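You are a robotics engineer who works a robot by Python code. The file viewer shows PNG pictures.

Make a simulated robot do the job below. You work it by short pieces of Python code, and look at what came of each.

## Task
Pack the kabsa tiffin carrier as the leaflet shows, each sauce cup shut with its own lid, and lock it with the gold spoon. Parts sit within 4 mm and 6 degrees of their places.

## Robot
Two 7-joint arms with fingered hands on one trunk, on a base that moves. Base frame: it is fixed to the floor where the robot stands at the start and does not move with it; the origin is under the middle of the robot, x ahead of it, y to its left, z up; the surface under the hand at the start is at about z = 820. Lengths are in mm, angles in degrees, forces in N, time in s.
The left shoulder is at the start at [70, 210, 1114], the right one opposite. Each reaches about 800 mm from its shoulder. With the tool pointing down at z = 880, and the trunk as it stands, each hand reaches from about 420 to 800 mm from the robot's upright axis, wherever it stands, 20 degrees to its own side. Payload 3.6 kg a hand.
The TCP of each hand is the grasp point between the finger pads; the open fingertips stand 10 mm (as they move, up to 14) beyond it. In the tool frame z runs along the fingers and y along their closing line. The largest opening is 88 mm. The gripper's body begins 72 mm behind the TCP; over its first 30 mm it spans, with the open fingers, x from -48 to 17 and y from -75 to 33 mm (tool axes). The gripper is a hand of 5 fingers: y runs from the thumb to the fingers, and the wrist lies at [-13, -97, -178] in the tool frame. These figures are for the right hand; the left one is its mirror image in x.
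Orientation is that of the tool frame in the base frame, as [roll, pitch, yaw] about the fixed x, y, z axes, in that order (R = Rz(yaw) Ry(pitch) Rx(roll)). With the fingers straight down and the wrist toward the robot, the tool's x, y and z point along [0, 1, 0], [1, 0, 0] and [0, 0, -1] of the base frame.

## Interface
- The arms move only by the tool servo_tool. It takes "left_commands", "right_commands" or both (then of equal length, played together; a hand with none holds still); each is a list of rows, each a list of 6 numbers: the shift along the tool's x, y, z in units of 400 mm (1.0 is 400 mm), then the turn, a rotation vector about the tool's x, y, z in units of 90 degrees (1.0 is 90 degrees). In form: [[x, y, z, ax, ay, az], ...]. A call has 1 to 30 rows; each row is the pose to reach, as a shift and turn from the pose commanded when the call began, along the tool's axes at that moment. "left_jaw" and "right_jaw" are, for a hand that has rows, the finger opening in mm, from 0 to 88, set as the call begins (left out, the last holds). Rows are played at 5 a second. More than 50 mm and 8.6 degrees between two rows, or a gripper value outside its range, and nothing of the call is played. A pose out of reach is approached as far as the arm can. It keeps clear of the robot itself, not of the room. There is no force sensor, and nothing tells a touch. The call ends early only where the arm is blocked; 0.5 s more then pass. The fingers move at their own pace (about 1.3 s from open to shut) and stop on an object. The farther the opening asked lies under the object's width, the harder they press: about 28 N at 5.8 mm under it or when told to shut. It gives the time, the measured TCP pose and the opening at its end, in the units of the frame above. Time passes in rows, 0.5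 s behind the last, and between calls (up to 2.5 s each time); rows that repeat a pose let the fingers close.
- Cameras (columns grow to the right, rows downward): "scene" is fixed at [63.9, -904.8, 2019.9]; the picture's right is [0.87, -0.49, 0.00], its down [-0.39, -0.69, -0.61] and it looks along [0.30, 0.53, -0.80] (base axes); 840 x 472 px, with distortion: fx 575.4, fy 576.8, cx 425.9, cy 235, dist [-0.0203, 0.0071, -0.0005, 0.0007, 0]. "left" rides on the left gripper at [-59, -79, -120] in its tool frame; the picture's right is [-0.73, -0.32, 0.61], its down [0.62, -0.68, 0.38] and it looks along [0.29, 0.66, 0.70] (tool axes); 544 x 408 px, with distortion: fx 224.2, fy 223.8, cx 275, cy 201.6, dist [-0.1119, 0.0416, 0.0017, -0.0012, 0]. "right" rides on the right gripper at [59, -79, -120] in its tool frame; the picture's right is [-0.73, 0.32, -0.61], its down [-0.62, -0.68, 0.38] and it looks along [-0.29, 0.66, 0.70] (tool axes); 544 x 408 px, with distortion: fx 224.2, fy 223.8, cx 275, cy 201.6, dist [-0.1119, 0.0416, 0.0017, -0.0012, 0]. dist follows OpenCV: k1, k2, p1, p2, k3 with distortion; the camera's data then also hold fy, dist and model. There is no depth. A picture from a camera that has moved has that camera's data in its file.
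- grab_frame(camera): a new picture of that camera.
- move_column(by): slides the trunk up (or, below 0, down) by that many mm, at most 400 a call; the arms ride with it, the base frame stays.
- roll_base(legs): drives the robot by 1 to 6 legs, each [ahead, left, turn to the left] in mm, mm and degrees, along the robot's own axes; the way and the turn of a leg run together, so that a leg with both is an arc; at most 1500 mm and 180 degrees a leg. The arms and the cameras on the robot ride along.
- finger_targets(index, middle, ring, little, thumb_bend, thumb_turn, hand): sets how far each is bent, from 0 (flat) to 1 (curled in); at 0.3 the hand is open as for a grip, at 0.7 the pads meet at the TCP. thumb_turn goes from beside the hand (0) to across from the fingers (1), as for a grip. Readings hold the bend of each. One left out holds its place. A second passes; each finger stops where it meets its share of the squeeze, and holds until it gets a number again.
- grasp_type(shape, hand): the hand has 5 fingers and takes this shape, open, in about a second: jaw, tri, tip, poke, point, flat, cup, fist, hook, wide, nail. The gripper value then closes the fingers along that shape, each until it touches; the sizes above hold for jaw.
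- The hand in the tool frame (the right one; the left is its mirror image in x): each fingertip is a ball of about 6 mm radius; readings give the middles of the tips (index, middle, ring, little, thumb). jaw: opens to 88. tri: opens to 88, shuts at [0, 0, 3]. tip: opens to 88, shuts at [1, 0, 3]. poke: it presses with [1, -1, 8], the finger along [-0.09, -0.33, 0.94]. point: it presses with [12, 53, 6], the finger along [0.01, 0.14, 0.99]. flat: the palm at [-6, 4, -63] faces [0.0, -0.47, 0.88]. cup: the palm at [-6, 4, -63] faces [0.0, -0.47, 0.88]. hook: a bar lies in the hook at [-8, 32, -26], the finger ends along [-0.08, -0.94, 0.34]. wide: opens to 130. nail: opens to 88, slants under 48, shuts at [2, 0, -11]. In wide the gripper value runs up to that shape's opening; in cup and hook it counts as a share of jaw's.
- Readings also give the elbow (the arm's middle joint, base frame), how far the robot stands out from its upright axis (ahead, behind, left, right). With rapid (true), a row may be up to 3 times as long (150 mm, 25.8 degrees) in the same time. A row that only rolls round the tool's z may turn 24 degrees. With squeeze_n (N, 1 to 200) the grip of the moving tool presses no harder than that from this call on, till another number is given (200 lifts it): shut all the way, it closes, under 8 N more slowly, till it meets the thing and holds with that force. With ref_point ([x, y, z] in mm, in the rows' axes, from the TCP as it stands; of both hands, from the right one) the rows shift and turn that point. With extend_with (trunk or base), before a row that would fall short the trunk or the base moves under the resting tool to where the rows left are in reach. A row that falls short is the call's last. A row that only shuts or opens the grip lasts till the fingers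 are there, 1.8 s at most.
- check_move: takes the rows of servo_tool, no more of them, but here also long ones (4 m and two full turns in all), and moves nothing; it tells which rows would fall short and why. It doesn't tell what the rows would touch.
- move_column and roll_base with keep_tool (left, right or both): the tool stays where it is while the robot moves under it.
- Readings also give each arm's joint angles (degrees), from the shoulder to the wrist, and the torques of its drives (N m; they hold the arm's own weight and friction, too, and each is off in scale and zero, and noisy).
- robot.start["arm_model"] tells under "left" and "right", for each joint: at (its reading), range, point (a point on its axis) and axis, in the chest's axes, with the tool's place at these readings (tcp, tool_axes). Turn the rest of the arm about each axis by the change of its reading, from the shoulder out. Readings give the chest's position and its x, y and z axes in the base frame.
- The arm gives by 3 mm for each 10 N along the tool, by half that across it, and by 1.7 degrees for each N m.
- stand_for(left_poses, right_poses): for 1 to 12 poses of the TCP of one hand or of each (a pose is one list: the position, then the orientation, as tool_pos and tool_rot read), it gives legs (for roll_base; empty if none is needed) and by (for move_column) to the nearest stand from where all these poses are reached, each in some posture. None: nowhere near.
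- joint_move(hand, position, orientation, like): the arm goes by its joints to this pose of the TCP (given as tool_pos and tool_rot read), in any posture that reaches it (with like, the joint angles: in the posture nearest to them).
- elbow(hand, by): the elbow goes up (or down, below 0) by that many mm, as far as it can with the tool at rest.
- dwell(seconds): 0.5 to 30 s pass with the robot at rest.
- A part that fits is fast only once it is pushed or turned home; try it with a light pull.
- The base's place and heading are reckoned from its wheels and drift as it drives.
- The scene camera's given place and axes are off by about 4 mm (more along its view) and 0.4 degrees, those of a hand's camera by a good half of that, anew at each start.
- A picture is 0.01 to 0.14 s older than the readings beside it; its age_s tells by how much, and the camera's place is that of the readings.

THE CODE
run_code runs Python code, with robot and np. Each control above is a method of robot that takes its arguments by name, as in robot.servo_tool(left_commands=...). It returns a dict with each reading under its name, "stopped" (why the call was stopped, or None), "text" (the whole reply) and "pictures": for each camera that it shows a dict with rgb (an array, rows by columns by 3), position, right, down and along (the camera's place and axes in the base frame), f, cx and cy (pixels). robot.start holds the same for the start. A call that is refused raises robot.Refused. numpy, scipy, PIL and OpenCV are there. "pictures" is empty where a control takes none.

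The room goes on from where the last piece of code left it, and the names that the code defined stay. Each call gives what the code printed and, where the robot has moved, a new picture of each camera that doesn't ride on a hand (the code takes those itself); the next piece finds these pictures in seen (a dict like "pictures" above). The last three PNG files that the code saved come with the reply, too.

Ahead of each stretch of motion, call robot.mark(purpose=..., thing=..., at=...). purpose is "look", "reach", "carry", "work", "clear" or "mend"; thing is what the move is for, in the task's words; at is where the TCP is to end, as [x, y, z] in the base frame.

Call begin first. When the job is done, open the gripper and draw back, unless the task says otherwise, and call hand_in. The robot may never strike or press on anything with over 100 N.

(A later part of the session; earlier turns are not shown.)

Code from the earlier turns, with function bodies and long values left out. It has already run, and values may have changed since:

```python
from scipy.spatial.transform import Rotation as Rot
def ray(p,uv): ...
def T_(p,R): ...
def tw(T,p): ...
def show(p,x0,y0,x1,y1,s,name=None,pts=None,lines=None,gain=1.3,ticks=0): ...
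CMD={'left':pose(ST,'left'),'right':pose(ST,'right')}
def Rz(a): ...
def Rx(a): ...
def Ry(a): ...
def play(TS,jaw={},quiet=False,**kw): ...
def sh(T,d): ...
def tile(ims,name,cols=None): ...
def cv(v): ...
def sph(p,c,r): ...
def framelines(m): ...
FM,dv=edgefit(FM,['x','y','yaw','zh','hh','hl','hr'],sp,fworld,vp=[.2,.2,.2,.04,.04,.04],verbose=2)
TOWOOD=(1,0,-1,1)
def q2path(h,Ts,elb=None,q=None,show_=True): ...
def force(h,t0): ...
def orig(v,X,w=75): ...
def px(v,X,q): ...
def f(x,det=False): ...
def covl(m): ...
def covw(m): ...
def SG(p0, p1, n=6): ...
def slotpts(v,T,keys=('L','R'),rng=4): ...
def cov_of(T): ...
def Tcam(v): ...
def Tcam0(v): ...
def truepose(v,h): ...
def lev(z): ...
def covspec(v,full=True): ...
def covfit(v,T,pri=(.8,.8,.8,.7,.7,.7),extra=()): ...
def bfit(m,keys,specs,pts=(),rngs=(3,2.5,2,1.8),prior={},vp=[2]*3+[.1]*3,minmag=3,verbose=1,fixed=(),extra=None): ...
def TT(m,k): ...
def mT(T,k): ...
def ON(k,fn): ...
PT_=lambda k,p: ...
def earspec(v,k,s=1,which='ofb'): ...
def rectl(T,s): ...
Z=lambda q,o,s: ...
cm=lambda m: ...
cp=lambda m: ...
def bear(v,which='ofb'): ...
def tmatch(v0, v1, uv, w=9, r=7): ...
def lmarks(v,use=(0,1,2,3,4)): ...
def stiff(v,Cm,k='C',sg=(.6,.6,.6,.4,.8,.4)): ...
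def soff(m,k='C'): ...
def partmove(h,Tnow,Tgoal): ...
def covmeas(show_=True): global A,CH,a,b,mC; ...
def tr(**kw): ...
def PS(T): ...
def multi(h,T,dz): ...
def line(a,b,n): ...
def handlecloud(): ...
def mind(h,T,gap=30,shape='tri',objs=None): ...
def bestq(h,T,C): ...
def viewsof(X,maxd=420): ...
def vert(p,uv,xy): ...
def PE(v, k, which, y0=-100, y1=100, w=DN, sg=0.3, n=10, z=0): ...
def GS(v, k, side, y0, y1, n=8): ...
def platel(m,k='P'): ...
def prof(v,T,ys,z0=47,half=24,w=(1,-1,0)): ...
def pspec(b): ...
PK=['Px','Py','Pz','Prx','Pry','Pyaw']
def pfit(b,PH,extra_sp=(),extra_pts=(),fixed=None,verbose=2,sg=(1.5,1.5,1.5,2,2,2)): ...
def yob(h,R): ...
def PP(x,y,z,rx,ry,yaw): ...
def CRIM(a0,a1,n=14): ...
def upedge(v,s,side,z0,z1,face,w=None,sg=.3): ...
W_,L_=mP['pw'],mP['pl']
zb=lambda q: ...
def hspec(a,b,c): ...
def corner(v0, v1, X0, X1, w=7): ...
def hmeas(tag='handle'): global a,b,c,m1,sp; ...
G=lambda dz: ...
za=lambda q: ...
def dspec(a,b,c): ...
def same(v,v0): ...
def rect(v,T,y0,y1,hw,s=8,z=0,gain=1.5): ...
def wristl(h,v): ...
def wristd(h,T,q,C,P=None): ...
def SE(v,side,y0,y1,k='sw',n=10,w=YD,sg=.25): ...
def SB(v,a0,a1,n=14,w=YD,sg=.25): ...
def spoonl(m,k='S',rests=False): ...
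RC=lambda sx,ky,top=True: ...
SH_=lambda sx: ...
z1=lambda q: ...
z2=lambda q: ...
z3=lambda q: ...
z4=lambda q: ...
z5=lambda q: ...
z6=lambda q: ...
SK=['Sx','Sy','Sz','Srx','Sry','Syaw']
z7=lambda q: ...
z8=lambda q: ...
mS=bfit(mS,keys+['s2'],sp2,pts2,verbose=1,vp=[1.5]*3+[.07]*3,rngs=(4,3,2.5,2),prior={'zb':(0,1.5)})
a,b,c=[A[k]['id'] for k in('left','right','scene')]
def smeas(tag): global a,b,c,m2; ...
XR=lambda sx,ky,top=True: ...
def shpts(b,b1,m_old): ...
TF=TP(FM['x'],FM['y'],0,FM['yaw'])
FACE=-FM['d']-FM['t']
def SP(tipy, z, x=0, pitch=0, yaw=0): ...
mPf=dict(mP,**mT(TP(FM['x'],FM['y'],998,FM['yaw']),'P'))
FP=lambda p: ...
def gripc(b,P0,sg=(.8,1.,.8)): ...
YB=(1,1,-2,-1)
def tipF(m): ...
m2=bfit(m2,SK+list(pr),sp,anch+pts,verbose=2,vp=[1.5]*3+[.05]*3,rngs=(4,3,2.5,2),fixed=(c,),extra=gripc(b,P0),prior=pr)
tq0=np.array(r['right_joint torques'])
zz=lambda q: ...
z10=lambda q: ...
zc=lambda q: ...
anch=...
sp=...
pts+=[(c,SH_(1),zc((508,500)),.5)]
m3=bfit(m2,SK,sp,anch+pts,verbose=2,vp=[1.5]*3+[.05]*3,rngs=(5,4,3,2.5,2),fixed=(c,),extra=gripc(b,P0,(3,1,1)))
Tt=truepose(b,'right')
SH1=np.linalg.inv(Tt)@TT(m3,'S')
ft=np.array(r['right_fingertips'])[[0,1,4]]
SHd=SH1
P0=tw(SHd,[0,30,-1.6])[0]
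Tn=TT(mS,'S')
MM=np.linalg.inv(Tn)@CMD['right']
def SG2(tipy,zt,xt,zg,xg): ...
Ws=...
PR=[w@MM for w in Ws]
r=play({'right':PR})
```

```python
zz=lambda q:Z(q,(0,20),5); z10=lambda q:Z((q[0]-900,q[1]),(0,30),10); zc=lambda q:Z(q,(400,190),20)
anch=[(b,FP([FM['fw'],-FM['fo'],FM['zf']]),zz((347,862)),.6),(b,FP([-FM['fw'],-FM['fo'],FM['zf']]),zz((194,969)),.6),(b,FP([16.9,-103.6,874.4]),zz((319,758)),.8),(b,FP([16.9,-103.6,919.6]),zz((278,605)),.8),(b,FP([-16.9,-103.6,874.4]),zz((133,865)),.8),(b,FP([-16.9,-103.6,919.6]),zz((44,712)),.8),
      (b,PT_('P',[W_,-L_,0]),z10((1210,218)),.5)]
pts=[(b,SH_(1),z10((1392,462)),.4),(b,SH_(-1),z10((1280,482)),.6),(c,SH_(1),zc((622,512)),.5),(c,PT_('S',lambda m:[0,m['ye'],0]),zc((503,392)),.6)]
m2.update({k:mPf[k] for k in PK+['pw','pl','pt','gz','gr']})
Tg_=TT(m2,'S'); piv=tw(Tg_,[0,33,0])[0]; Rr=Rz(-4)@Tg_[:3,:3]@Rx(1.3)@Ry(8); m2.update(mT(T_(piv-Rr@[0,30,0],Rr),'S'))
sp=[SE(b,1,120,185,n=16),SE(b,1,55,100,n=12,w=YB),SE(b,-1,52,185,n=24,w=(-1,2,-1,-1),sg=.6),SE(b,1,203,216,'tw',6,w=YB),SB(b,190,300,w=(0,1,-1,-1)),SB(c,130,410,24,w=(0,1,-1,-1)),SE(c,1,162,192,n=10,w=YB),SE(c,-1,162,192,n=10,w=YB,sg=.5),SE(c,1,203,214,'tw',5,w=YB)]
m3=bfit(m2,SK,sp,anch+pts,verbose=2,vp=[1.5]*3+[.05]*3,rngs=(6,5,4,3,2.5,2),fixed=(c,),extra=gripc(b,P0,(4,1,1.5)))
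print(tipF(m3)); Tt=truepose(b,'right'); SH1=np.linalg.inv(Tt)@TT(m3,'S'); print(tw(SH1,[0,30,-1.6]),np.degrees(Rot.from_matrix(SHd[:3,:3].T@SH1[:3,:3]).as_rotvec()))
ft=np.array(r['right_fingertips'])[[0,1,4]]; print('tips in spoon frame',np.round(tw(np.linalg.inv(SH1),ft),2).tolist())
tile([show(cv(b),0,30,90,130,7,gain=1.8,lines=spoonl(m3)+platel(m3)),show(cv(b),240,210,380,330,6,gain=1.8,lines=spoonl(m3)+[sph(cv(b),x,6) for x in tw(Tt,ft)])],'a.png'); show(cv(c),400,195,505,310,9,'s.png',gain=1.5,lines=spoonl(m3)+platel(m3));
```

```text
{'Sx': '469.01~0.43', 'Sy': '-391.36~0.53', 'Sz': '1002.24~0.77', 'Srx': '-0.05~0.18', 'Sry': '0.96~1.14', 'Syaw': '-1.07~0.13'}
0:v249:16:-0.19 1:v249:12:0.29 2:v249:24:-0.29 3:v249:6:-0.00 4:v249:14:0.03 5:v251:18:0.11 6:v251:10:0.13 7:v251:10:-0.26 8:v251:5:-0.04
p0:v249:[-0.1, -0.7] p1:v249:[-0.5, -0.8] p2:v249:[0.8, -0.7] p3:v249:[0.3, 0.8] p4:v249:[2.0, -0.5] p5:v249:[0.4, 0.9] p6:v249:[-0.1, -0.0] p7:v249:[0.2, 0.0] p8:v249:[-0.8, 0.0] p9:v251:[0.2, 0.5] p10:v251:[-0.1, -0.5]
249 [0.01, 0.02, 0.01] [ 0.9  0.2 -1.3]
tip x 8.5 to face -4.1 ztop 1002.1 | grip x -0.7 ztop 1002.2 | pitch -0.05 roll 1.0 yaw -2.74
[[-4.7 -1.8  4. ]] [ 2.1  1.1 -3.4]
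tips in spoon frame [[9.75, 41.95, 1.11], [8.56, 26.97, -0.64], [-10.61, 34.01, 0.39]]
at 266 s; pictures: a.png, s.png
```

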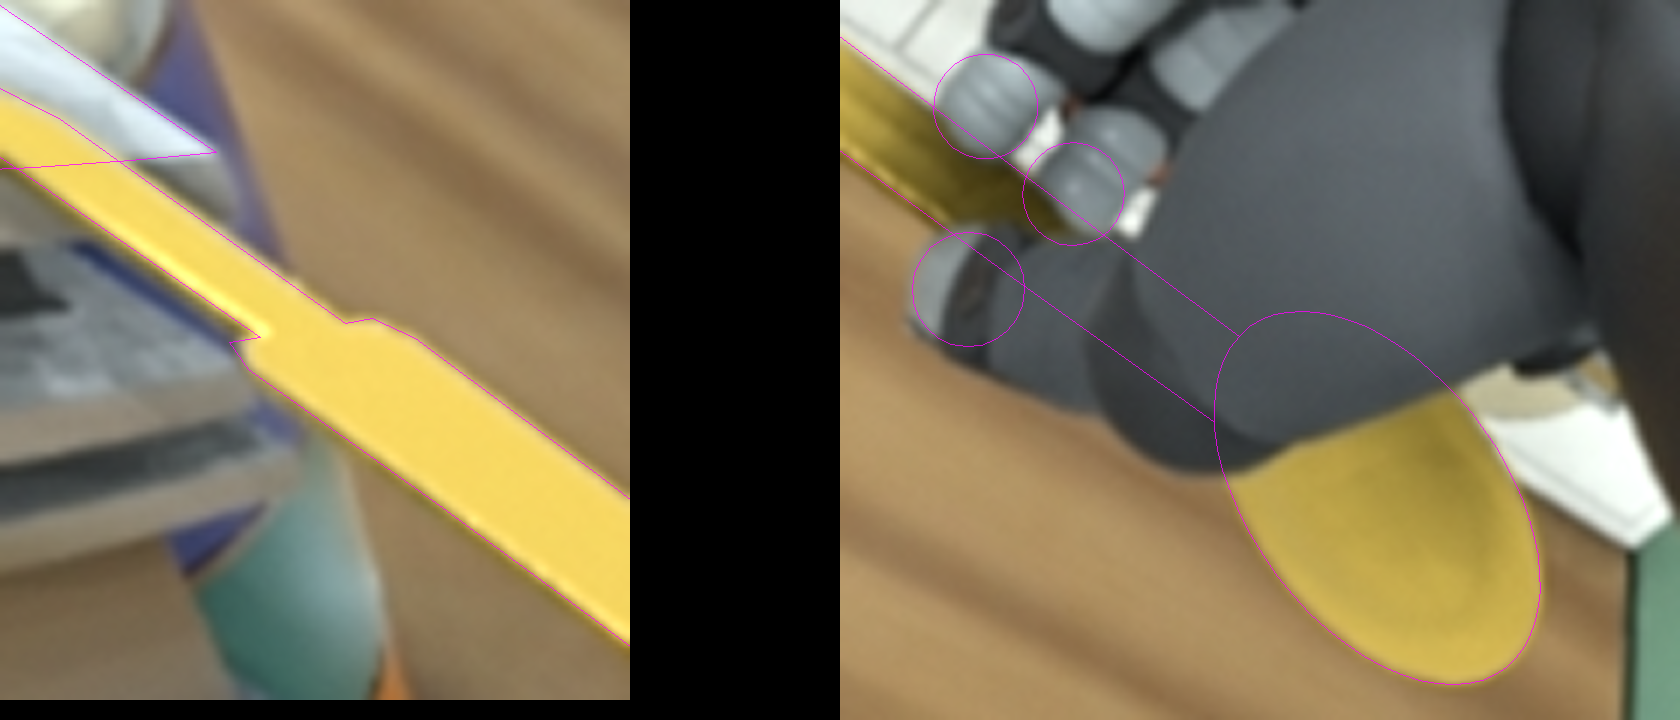

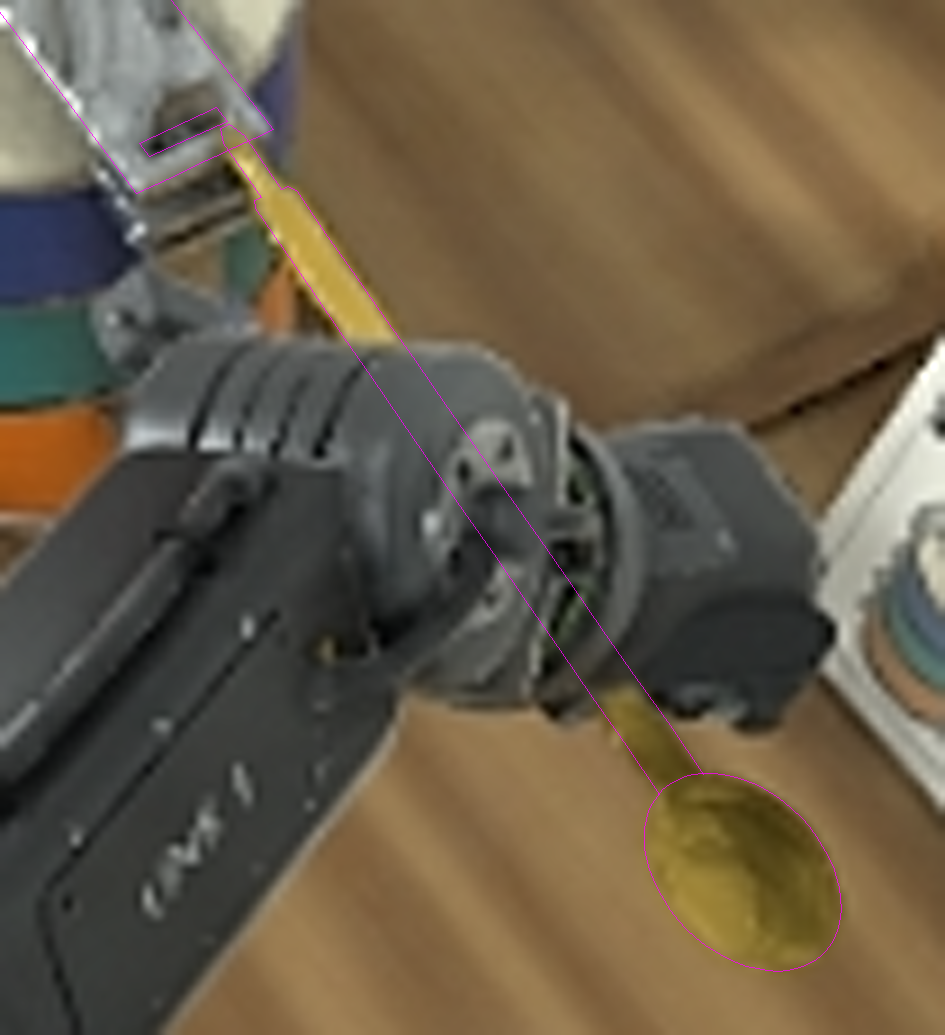

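```python
mS.update({k:m3[k] for k in SK}); SHd=SH1; bS=b; P0=tw(SHd,[0,30,-1.6])[0]
Tn=TT(mS,'S'); MM=np.linalg.inv(Tn)@CMD['right']
Ws=[SG2(FACE-4,1001.5,3.5,1002.2,-.3),SG2(FACE-3.5,1000.5,-1,1002.2,0)]
PR=[w@MM for w in Ws]
robot.mark(purpose='work',thing='gold spoon',at=[float(x) for x in (SP(FACE+163,1002.2)@MM)[:3,3]])
r=play({'right':PR}); print(r['right_fingertips'],force('right',tq0))
smeas('tip centred'); print(tipF(m2))
tile([show(cv(b),0,20,130,230,5,gain=1.8),show(cv(b),0,30,90,130,10,gain=1.8)],'a.png'); show(cv(c),400,190,450,235,20,'s.png',gain=1.5); show(cv(b),240,210,380,330,6,'g.png',gain=1.8,lines=spoonl(m2));
```

```text
t 267.0 stopped None chest [2.7, -1.0, 1262.4]
  right [ 470.5 -358.4 1007. ] err [-1.5 -1.  -0.1] [0.05, 0.05, -0.11] gap 7.9 q [107.0, 87.0, -124.0, 118.0, 62.0, -39.0, 40.0]
[[8.5, 8.6, 3.5], [-7.8, 8.5, 2.7], [-20.8, -4.3, -55.2], [-31.3, -4.5, -59.5], [0.0, -12.1, 2.1]] (array([-2.3, -2.1,  2.2]), array([ 0.4,  1. ,  0. , -0.5,  0. , -0.1, -0. ]))
tip x -1.4 to face -4.5 ztop 1000.8 | grip x -0.3 ztop 1002.4 | pitch -0.47 roll -0.0 yaw 0.33
at 267 s; pictures: scene, a.png, s.png, g.png
```

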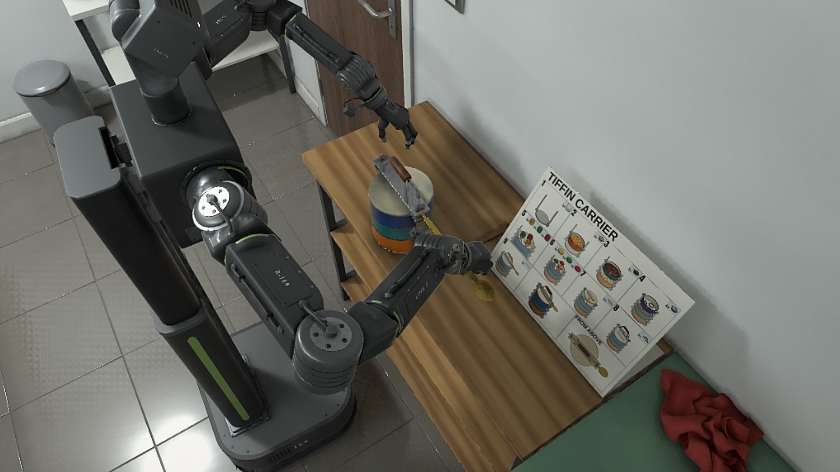

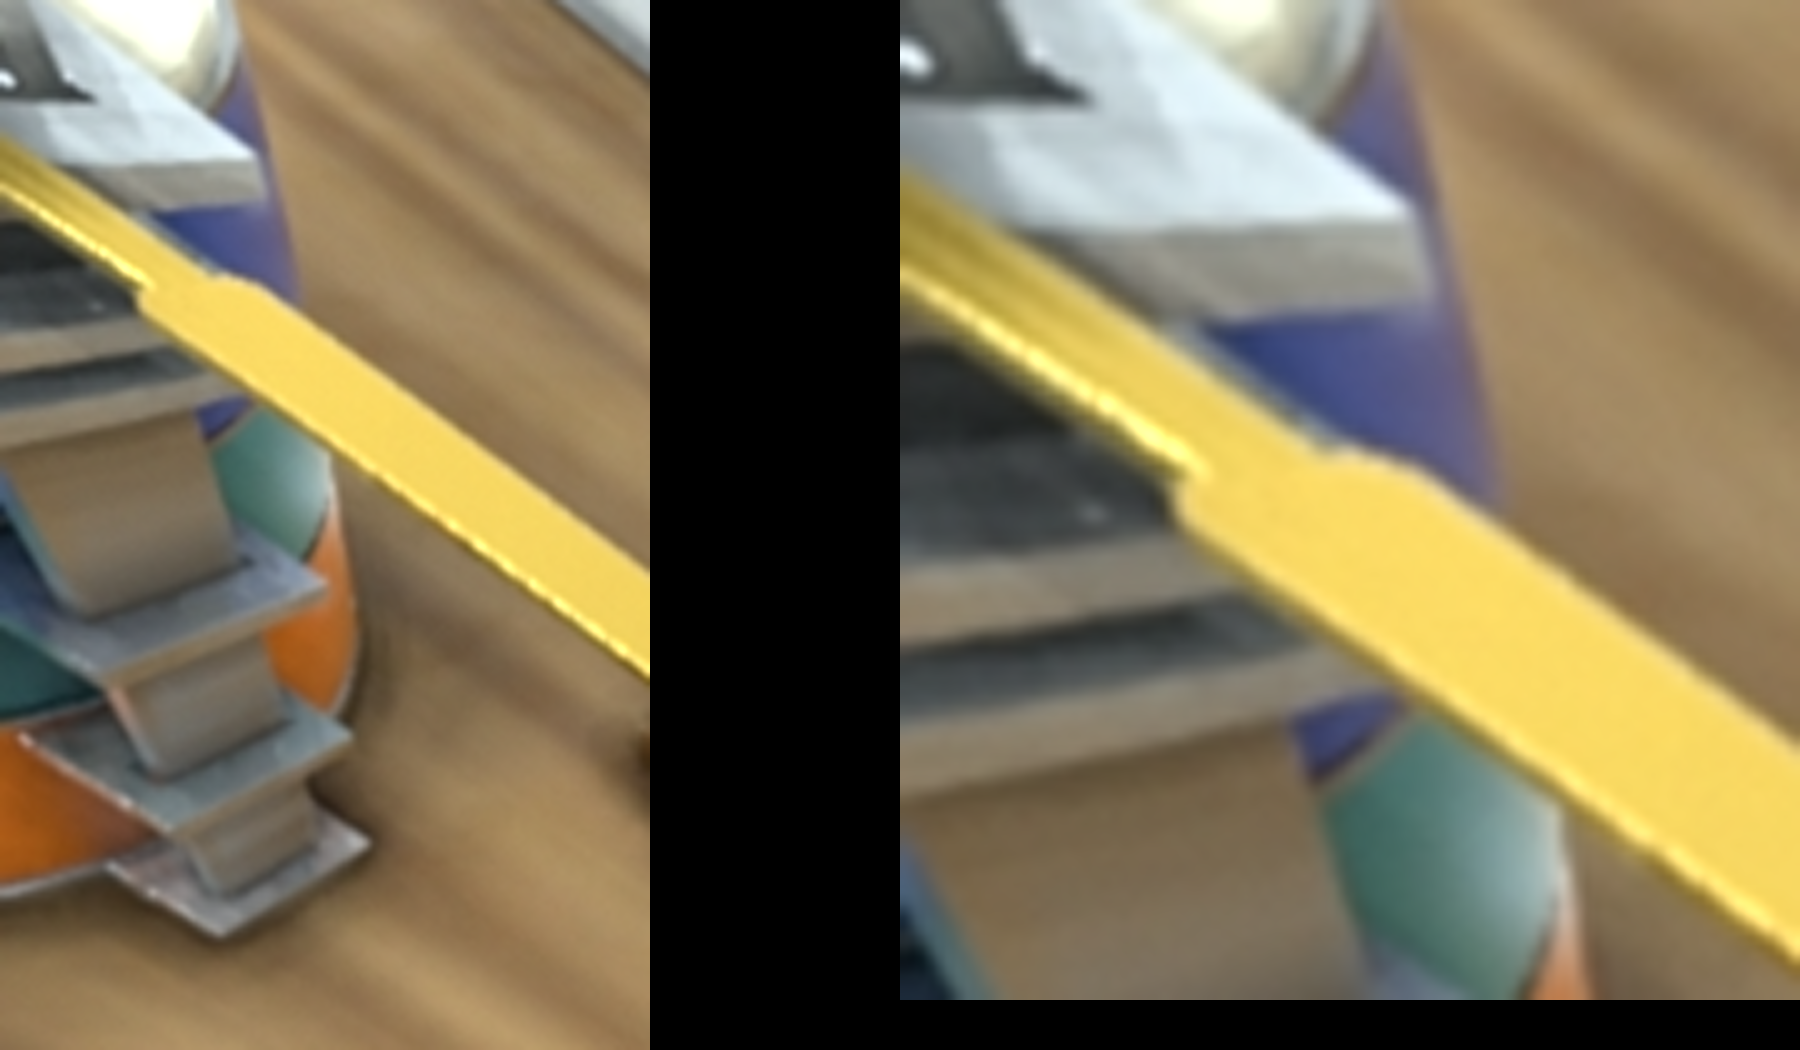

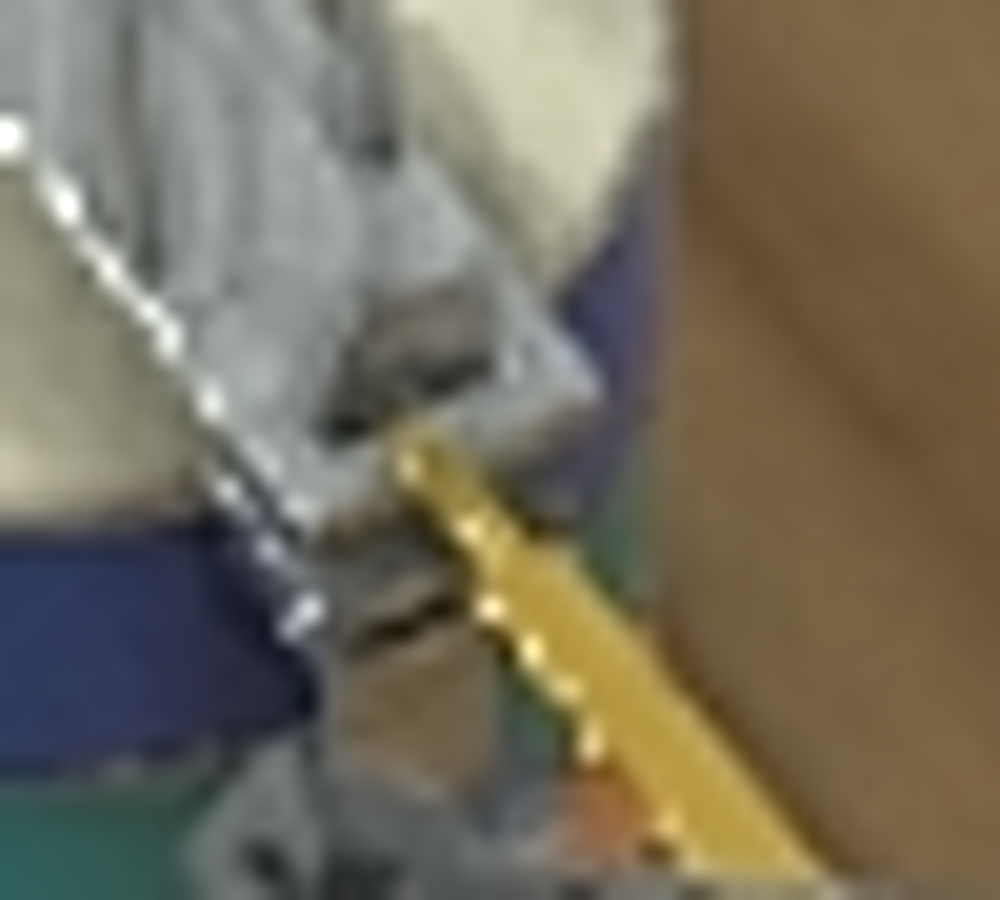

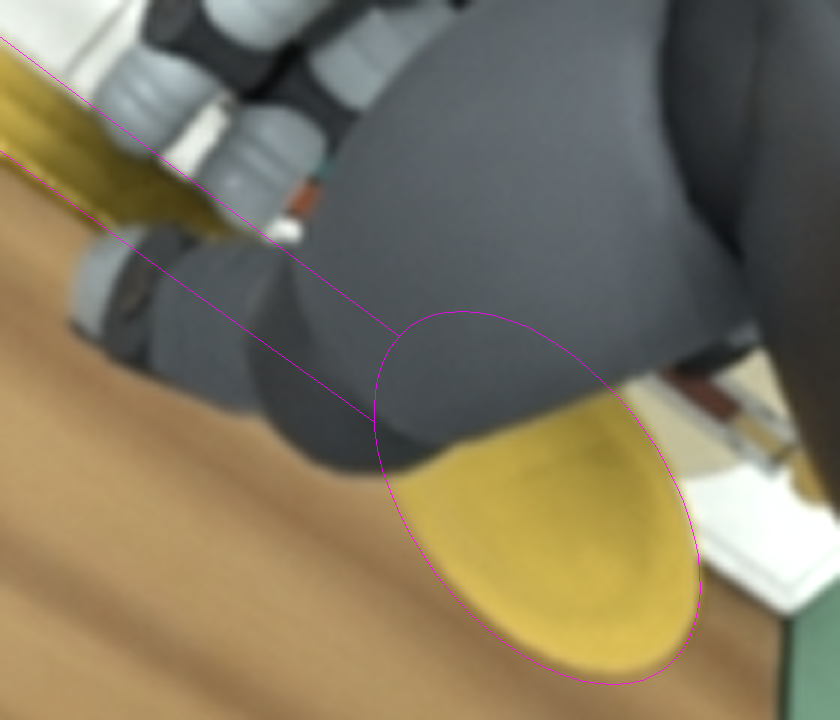

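```python
anch=[(b,FP([FM['fw'],-FM['fo'],FM['zf']]),zz((375,843)),.6),(b,FP([-FM['fw'],-FM['fo'],FM['zf']]),zz((220,938)),.6),(b,FP([16.9,-103.6,874.4]),zz((352,734)),.8),(b,FP([16.9,-103.6,919.6]),zz((329,581)),.8),(b,FP([-16.9,-103.6,874.4]),zz((168,830)),.8),(b,FP([-16.9,-103.6,919.6]),zz((104,676)),.8),
      (b,PT_('P',[W_,-L_,0]),z10((1415,212)),.5),(b,PT_('P',[11.5,-94.85,0]),z10((1098,101)),.6)]
pts=[(b,SH_(1),z10((1318,456)),.4),(b,SH_(-1),z10((1205,476)),.6),(c,SH_(1),zc((535,542)),.5),(c,PT_('S',lambda m:[0,m['ye'],0]),zc((405,428)),.6)]
m2.update({k:mPf[k] for k in PK+['pw','pl','pt','gz','gr']})
sp=[SE(b,1,120,185,n=16),SE(b,1,55,100,n=12,w=YB),SE(b,-1,52,185,n=24,w=(-1,2,-1,-1),sg=.6),SE(b,1,203,216,'tw',6,w=YB),SB(b,190,300,w=(0,1,-1,-1)),SB(c,130,410,24,w=(0,1,-1,-1)),SE(c,1,162,192,n=10,w=YB),SE(c,-1,162,192,n=10,w=YB,sg=.5),SE(c,1,203,214,'tw',5,w=YB),(b,ON('P',SG([6,-L_,0],[18,-L_,0])),TOWOOD,.3)]
m3=bfit(m2,SK,sp,anch+pts,verbose=2,vp=[1.5]*3+[.05]*3,rngs=(6,5,4,3,2.5,2),fixed=(c,),extra=gripc(b,P0,(2,1,1.5)))
print(tipF(m3)); Tt=truepose(b,'right'); SH1=np.linalg.inv(Tt)@TT(m3,'S'); print(tw(SH1,[0,30,-1.6]),np.degrees(Rot.from_matrix(SHd[:3,:3].T@SH1[:3,:3]).as_rotvec()))
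ft=np.array(r['right_fingertips'])[[0,1,4]]; print('tips in spoon frame',np.round(tw(np.linalg.inv(SH1),ft),2).tolist())
```

```text
{'Sx': '471.55~0.41', 'Sy': '-390.72~0.50', 'Sz': '1003.29~0.63', 'Srx': '-0.26~0.19', 'Sry': '0.66~1.06', 'Syaw': '2.98~0.13'}
0:v252:16:-0.14 1:v252:12:0.25 2:v252:24:-0.42 3:v252:6:-0.03 4:v252:14:0.03 5:v254:21:-0.03 6:v254:10:0.06 7:v254:9:-0.28 8:v254:5:-0.24 9:v252:6:0.07
p0:v252:[-0.4, -0.8] p1:v252:[-0.8, -0.5] p2:v252:[1.4, -0.1] p3:v252:[0.1, 1.3] p4:v252:[2.2, -0.2] p5:v252:[-0.2, 0.7] p6:v252:[0.2, 0.2] p7:v252:[-2.6, -0.4] p8:v252:[0.6, -0.0] p9:v252:[-0.9, -0.1] p10:v254:[0.0, 0.6] p11:v254:[-0.4, -0.3]
252 [0.01, -0.0, 0.0] [ 0.9  1.  -0.6]
tip x -4.8 to face -3.3 ztop 1002.3 | grip x -0.3 ztop 1003.2 | pitch -0.26 roll 0.7 yaw 1.31
[[-4.2 -1.7  4. ]] [0.2 0.6 1. ]
tips in spoon frame [[9.9, 42.87, 0.57], [10.28, 26.57, -0.18], [-10.56, 33.72, 0.2]]
at 267 s; pictures: none, as the robot has not moved
```

```python
mS.update({k:m3[k] for k in SK}); SHd=SH1; bS=b; P0=tw(SHd,[0,30,-1.6])[0]
Tn=TT(mS,'S'); MM=np.linalg.inv(Tn)@CMD['right']
Ws=[SG2(FACE-2,1001.8,-2.3,1003.2,0),SG2(FACE+1,1001.3,-1.2,1003.2,0),SG2(FACE+5,1001.3,-1,1003.2,0),SG2(FACE+8,1001.3,-1,1003.2,0)]
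PR=[w@MM for w in Ws]
r=play({'right':PR}); print(r['right_fingertips'],force('right',tq0))
smeas('tip in 2'); print(tipF(m2))
tile([show(cv(b),0,20,130,230,5,gain=1.8),show(cv(b),0,30,90,130,10,gain=1.8)],'a.png'); show(cv(c),400,190,450,235,20,'s.png',gain=1.5); show(cv(b),240,210,380,330,6,'g.png',gain=1.8,lines=spoonl(m2));
```

```text
t 268.2 stopped None chest [3.3, -3.2, 1264.0]
  right [ 471.3 -349.6 1008.2] err [-0.7 -3.4  1. ] [-0.22, -0.11, -0.27] gap 8.0 q [107.0, 86.0, -124.0, 120.0, 57.0, -40.0, 46.0]
[[8.5, 8.6, 3.5], [-7.8, 8.5, 2.7], [-20.8, -4.3, -55.2], [-31.3, -4.5, -59.5], [-1.5, -12.4, 1.7]] (array([-4.2,  3.6,  2.7]), array([ 0.2, -0.5, -0.2,  2.4,  0.4,  0.6,  0.1]))
tip x 0.6 to face 5.8 ztop 999.5 | grip x 1.4 ztop 1002.2 | pitch -0.79 roll -0.0 yaw 0.25
at 268 s; pictures: scene, a.png, s.png, g.png
```

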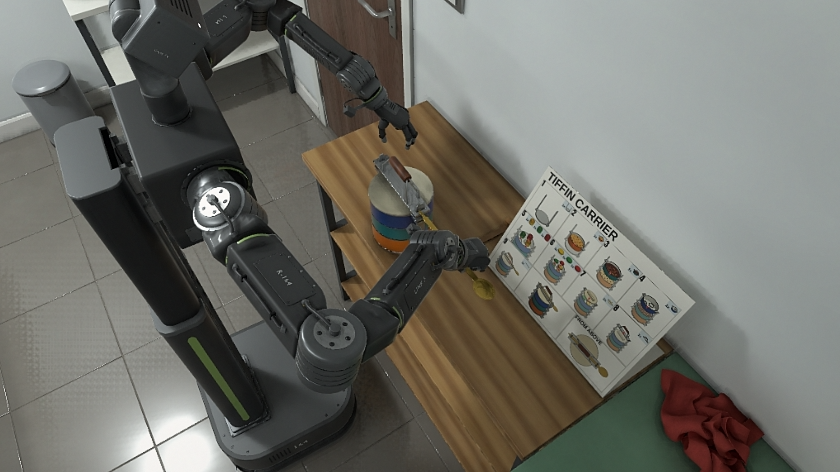

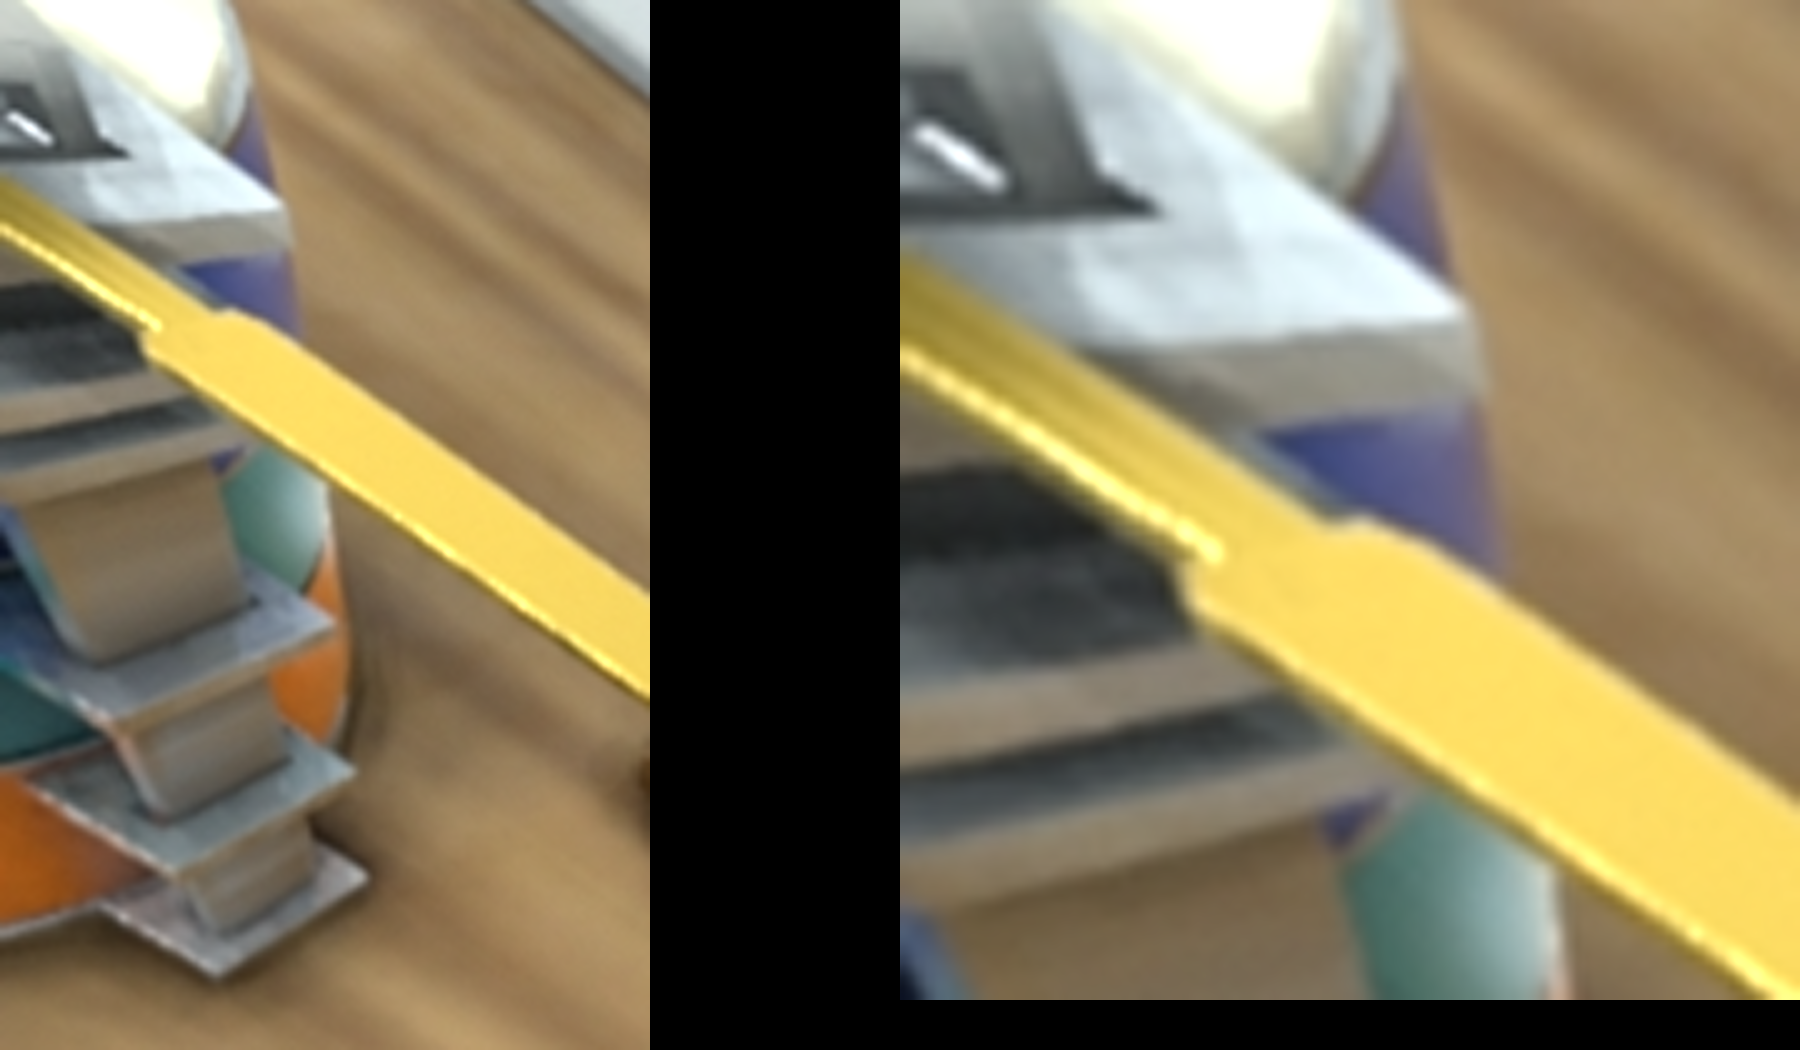

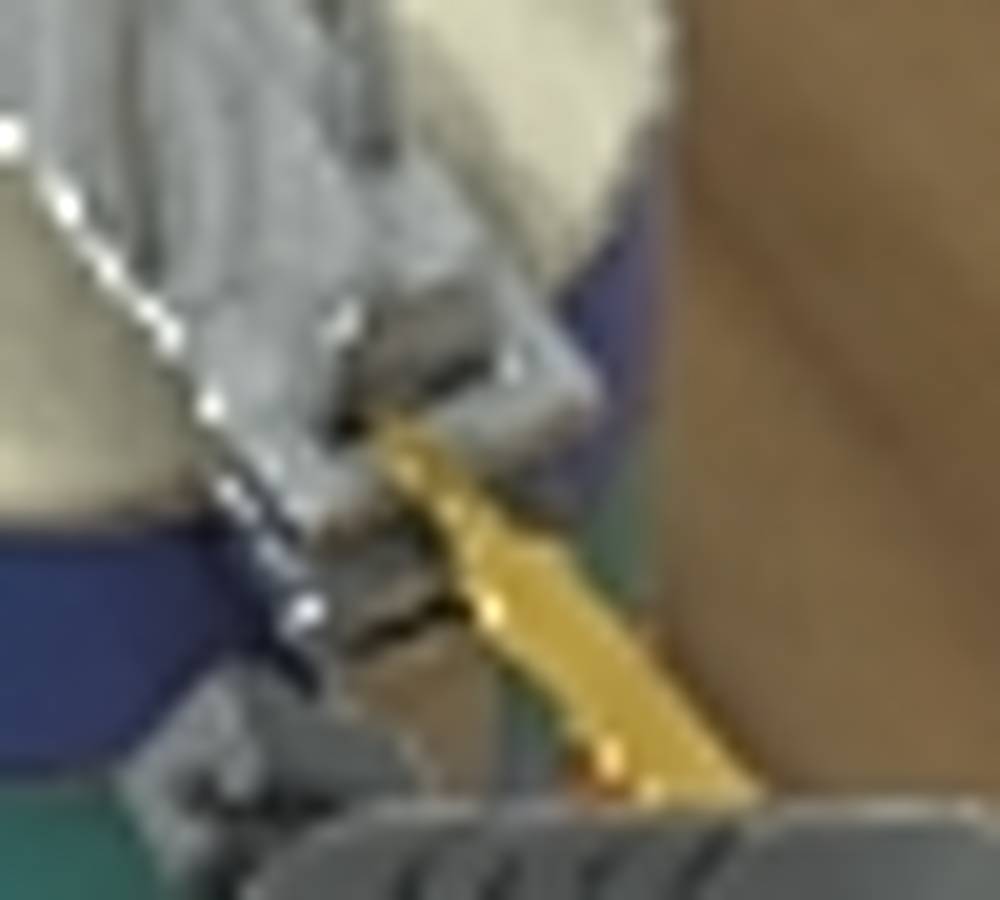

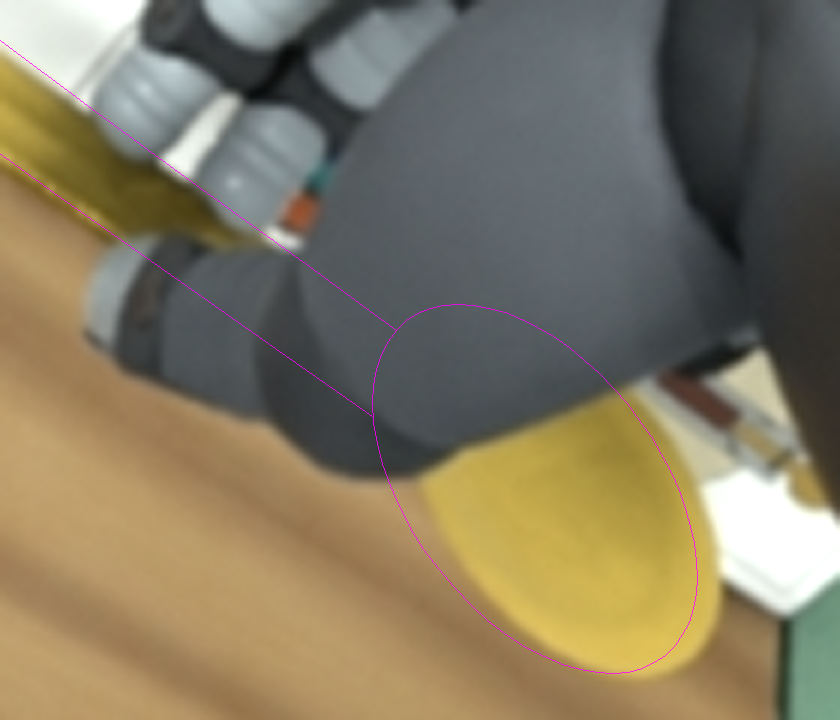

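```python
anch=[(b,FP([FM['fw'],-FM['fo'],FM['zf']]),zz((372,877)),.6),(b,FP([-FM['fw'],-FM['fo'],FM['zf']]),zz((217,978)),.6),(b,FP([16.9,-103.6,874.4]),zz((357,770)),.8),(b,FP([16.9,-103.6,919.6]),zz((336,621)),.8),(b,FP([-16.9,-103.6,874.4]),zz((172,872)),.8),(b,FP([-16.9,-103.6,919.6]),zz((111,721)),.8),
      (b,PT_('P',[W_,-L_,0]),z10((1473,311)),.5),(b,PT_('P',[11.5,-94.85,0]),z10((1166,212)),.6)]
pts=[(b,SH_(1),z10((1330,527)),.4),(b,SH_(-1),z10((1222,562)),.6),(c,SH_(1),zc((520,535)),.5),(c,PT_('S',lambda m:[0,m['ye'],0]),zc((385,412)),.6)]
m2.update({k:mPf[k] for k in PK+['pw','pl','pt','gz','gr']}); m2['Sy']-=5
sp=[SE(b,1,120,185,n=16),SE(b,1,60,100,n=12,w=YB),SE(b,-1,56,185,n=24,w=(-1,2,-1,-1),sg=.6),SE(b,1,203,216,'tw',6,w=YB),SB(b,190,300,w=(0,1,-1,-1)),SB(c,130,410,24,w=(0,1,-1,-1)),SE(c,1,170,192,n=10,w=YB),SE(c,-1,170,192,n=10,w=YB,sg=.5),SE(c,1,203,214,'tw',5,w=YB),(b,ON('P',SG([6,-L_,0],[18,-L_,0])),TOWOOD,.3)]
m3=bfit(m2,SK,sp,anch+pts,verbose=2,vp=[1.5]*3+[.05]*3,rngs=(6,5,4,3,2.5,2),fixed=(c,),extra=gripc(b,P0,(6,1,1.5)))
print(tipF(m3)); Tt=truepose(b,'right'); SH1=np.linalg.inv(Tt)@TT(m3,'S'); print(tw(SH1,[0,30,-1.6]),np.degrees(Rot.from_matrix(SHd[:3,:3].T@SH1[:3,:3]).as_rotvec()))
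ft=np.array(r['right_fingertips'])[[0,1,4]]; print('tips in spoon frame',np.round(tw(np.linalg.inv(SH1),ft),2).tolist())
p=cv(b)
def onface(uv):
    d=ray(p,uv)[0]; Ti=np.linalg.inv(TF); o=tw(Ti,p['position'])[0]; d=Ti[:3,:3]@d; return np.round(o+d*(FACE-o[1])/d[1],1)
for n,q in (('hole top corner',(970,66)),('hole bottom corner',(1020,197)),('floor edge',(905,200)),('ledge edge',(905,226)),('upright edge',(1040,50))): print(n,onface(z10(q)))
tile([show(p,0,25,50,75,18,gain=1.6),show(p,0,25,50,75,18,gain=1.6,lines=spoonl(m3)+platel(m3)+framelines(FM)[1:])],'a.png')
```

```text
{'Sx': '473.01~0.43', 'Sy': '-387.59~0.51', 'Sz': '1003.22~0.65', 'Srx': '-0.21~0.21', 'Sry': '0.02~1.11', 'Syaw': '3.58~0.14'}
0:v255:16:-0.18 1:v255:12:0.25 2:v255:24:-0.25 3:v255:6:0.01 4:v255:14:0.04 5:v257:24:0.04 6:v257:10:0.15 7:v257:10:-0.33 8:v257:5:-0.12 9:v255:6:-0.06
p0:v255:[0.0, -1.1] p1:v255:[-0.4, -0.8] p2:v255:[1.1, -0.2] p3:v255:[0.5, 1.0] p4:v255:[2.3, -0.1] p5:v255:[0.7, 1.2] p6:v255:[0.1, 0.3] p7:v255:[-2.6, -0.2] p8:v255:[0.2, 0.4] p9:v255:[-1.5, -0.4] p10:v257:[-0.1, 0.1] p11:v257:[-0.4, -0.3]
255 [0.02, 0.02, 0.01] [0.1 0.7 0.8]
tip x -5.5 to face -0.3 ztop 1002.4 | grip x 0.9 ztop 1003.1 | pitch -0.21 roll 0.0 yaw 1.91
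[[-9.9 -1.7  4. ]] [0.6 0.  1.7]
tips in spoon frame [[10.19, 48.31, 0.98], [10.09, 32.0, 0.39], [-10.85, 38.23, 0.94]]
hole top corner [   7.2  -94.5 1005.6]
hole bottom corner [  6.9 -94.5 999. ]
floor edge [  2.5 -94.5 998.9]
ledge edge [  2.  -94.5 997.5]
upright edge [  10.2  -94.5 1006.5]
at 268 s; pictures: a.png
```

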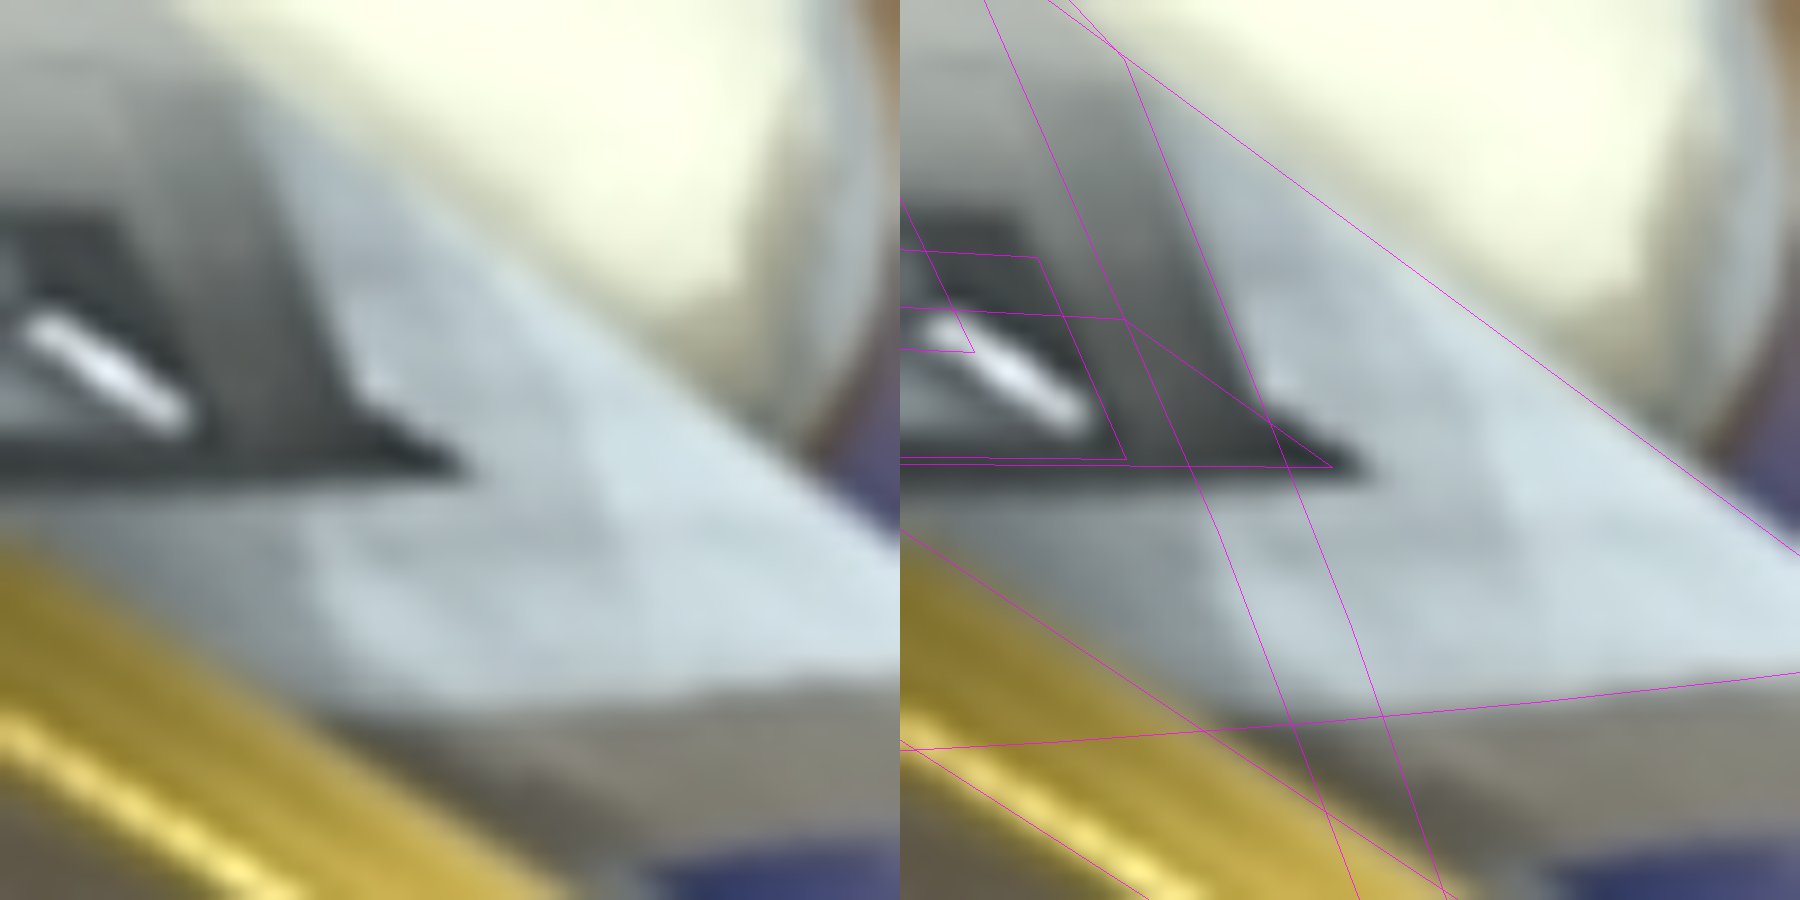

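```python
mS.update({k:m3[k] for k in SK}); SHd=SH1; bS=b; P0=tw(SHd,[0,30,-1.6])[0]
def rotabout(T,p,R): return T_(np.array(p)-R@np.array(p),R)@T
FUL=tw(TF,[-5,-103.45,998.4])[0]; ax=TF[:3,0]; ay=TF[:3,1]; T0=CMD['right'].copy()
def rock(th,yaw=0,back=0,pre=0):
    T=sh(T0,-back*ay); T=rotabout(T,T[:3,3],Rz(yaw)@Rot.from_rotvec(-np.radians(pre)*ax).as_matrix())
    return rotabout(T,FUL,Rot.from_rotvec(np.radians(th)*ax).as_matrix())
PR=[rock(1.5,-.2,.7,.4),rock(4,-.5,1,.8),rock(6.5,-.7,1,1),rock(8,-.7,1,1)]
print([np.round(T[:3,3],1).tolist() for T in [T0]+PR]); q2path('right',PR)
r=play({'right':PR}); print(r['right_fingertips'],force('right',tq0))
smeas('rock'); print(tipF(m2))
tile([show(cv(b),0,20,130,230,5,gain=1.8),show(cv(b),0,30,90,130,10,gain=1.8)],'a.png'); show(cv(c),400,190,450,235,20,'s.png',gain=1.5); show(cv(b),240,210,380,330,6,'g.png',gain=1.8,lines=spoonl(m2));
```

```text
[[472.0, -346.2, 1007.2], [472.0, -347.1, 1002.6], [472.0, -347.4, 994.9], [472.0, -347.1, 987.3], [472.0, -346.7, 982.7]]
85/m23 85/m22 85/m22 85/m21 end [103, 85, -126, 115, 62, -30, 45]
t 269.6 stopped None chest [3.7, -2.1, 1263.5]
  right [ 471.7 -348.4  982.4] err [-0.3 -1.7 -0.3] [-0.42, -0.13, -0.01] gap 8.2 q [103.0, 86.0, -125.0, 116.0, 62.0, -31.0, 45.0]
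[[8.5, 8.6, 3.5], [-7.5, 7.0, 1.9], [-20.8, -4.3, -55.2], [-31.3, -4.5, -59.5], [0.6, -11.5, 2.2]] (array([-6.9, -2.5,  5.2]), array([ 0. ,  1.7,  0.1,  0.4, -0. , -0.1, -0. ]))
tip x -4.2 to face 0.2 ztop 1001.9 | grip x 0.5 ztop 979.7 | pitch 6.57 roll -0.2 yaw 1.36
at 270 s; pictures: scene, a.png, s.png, g.png
```

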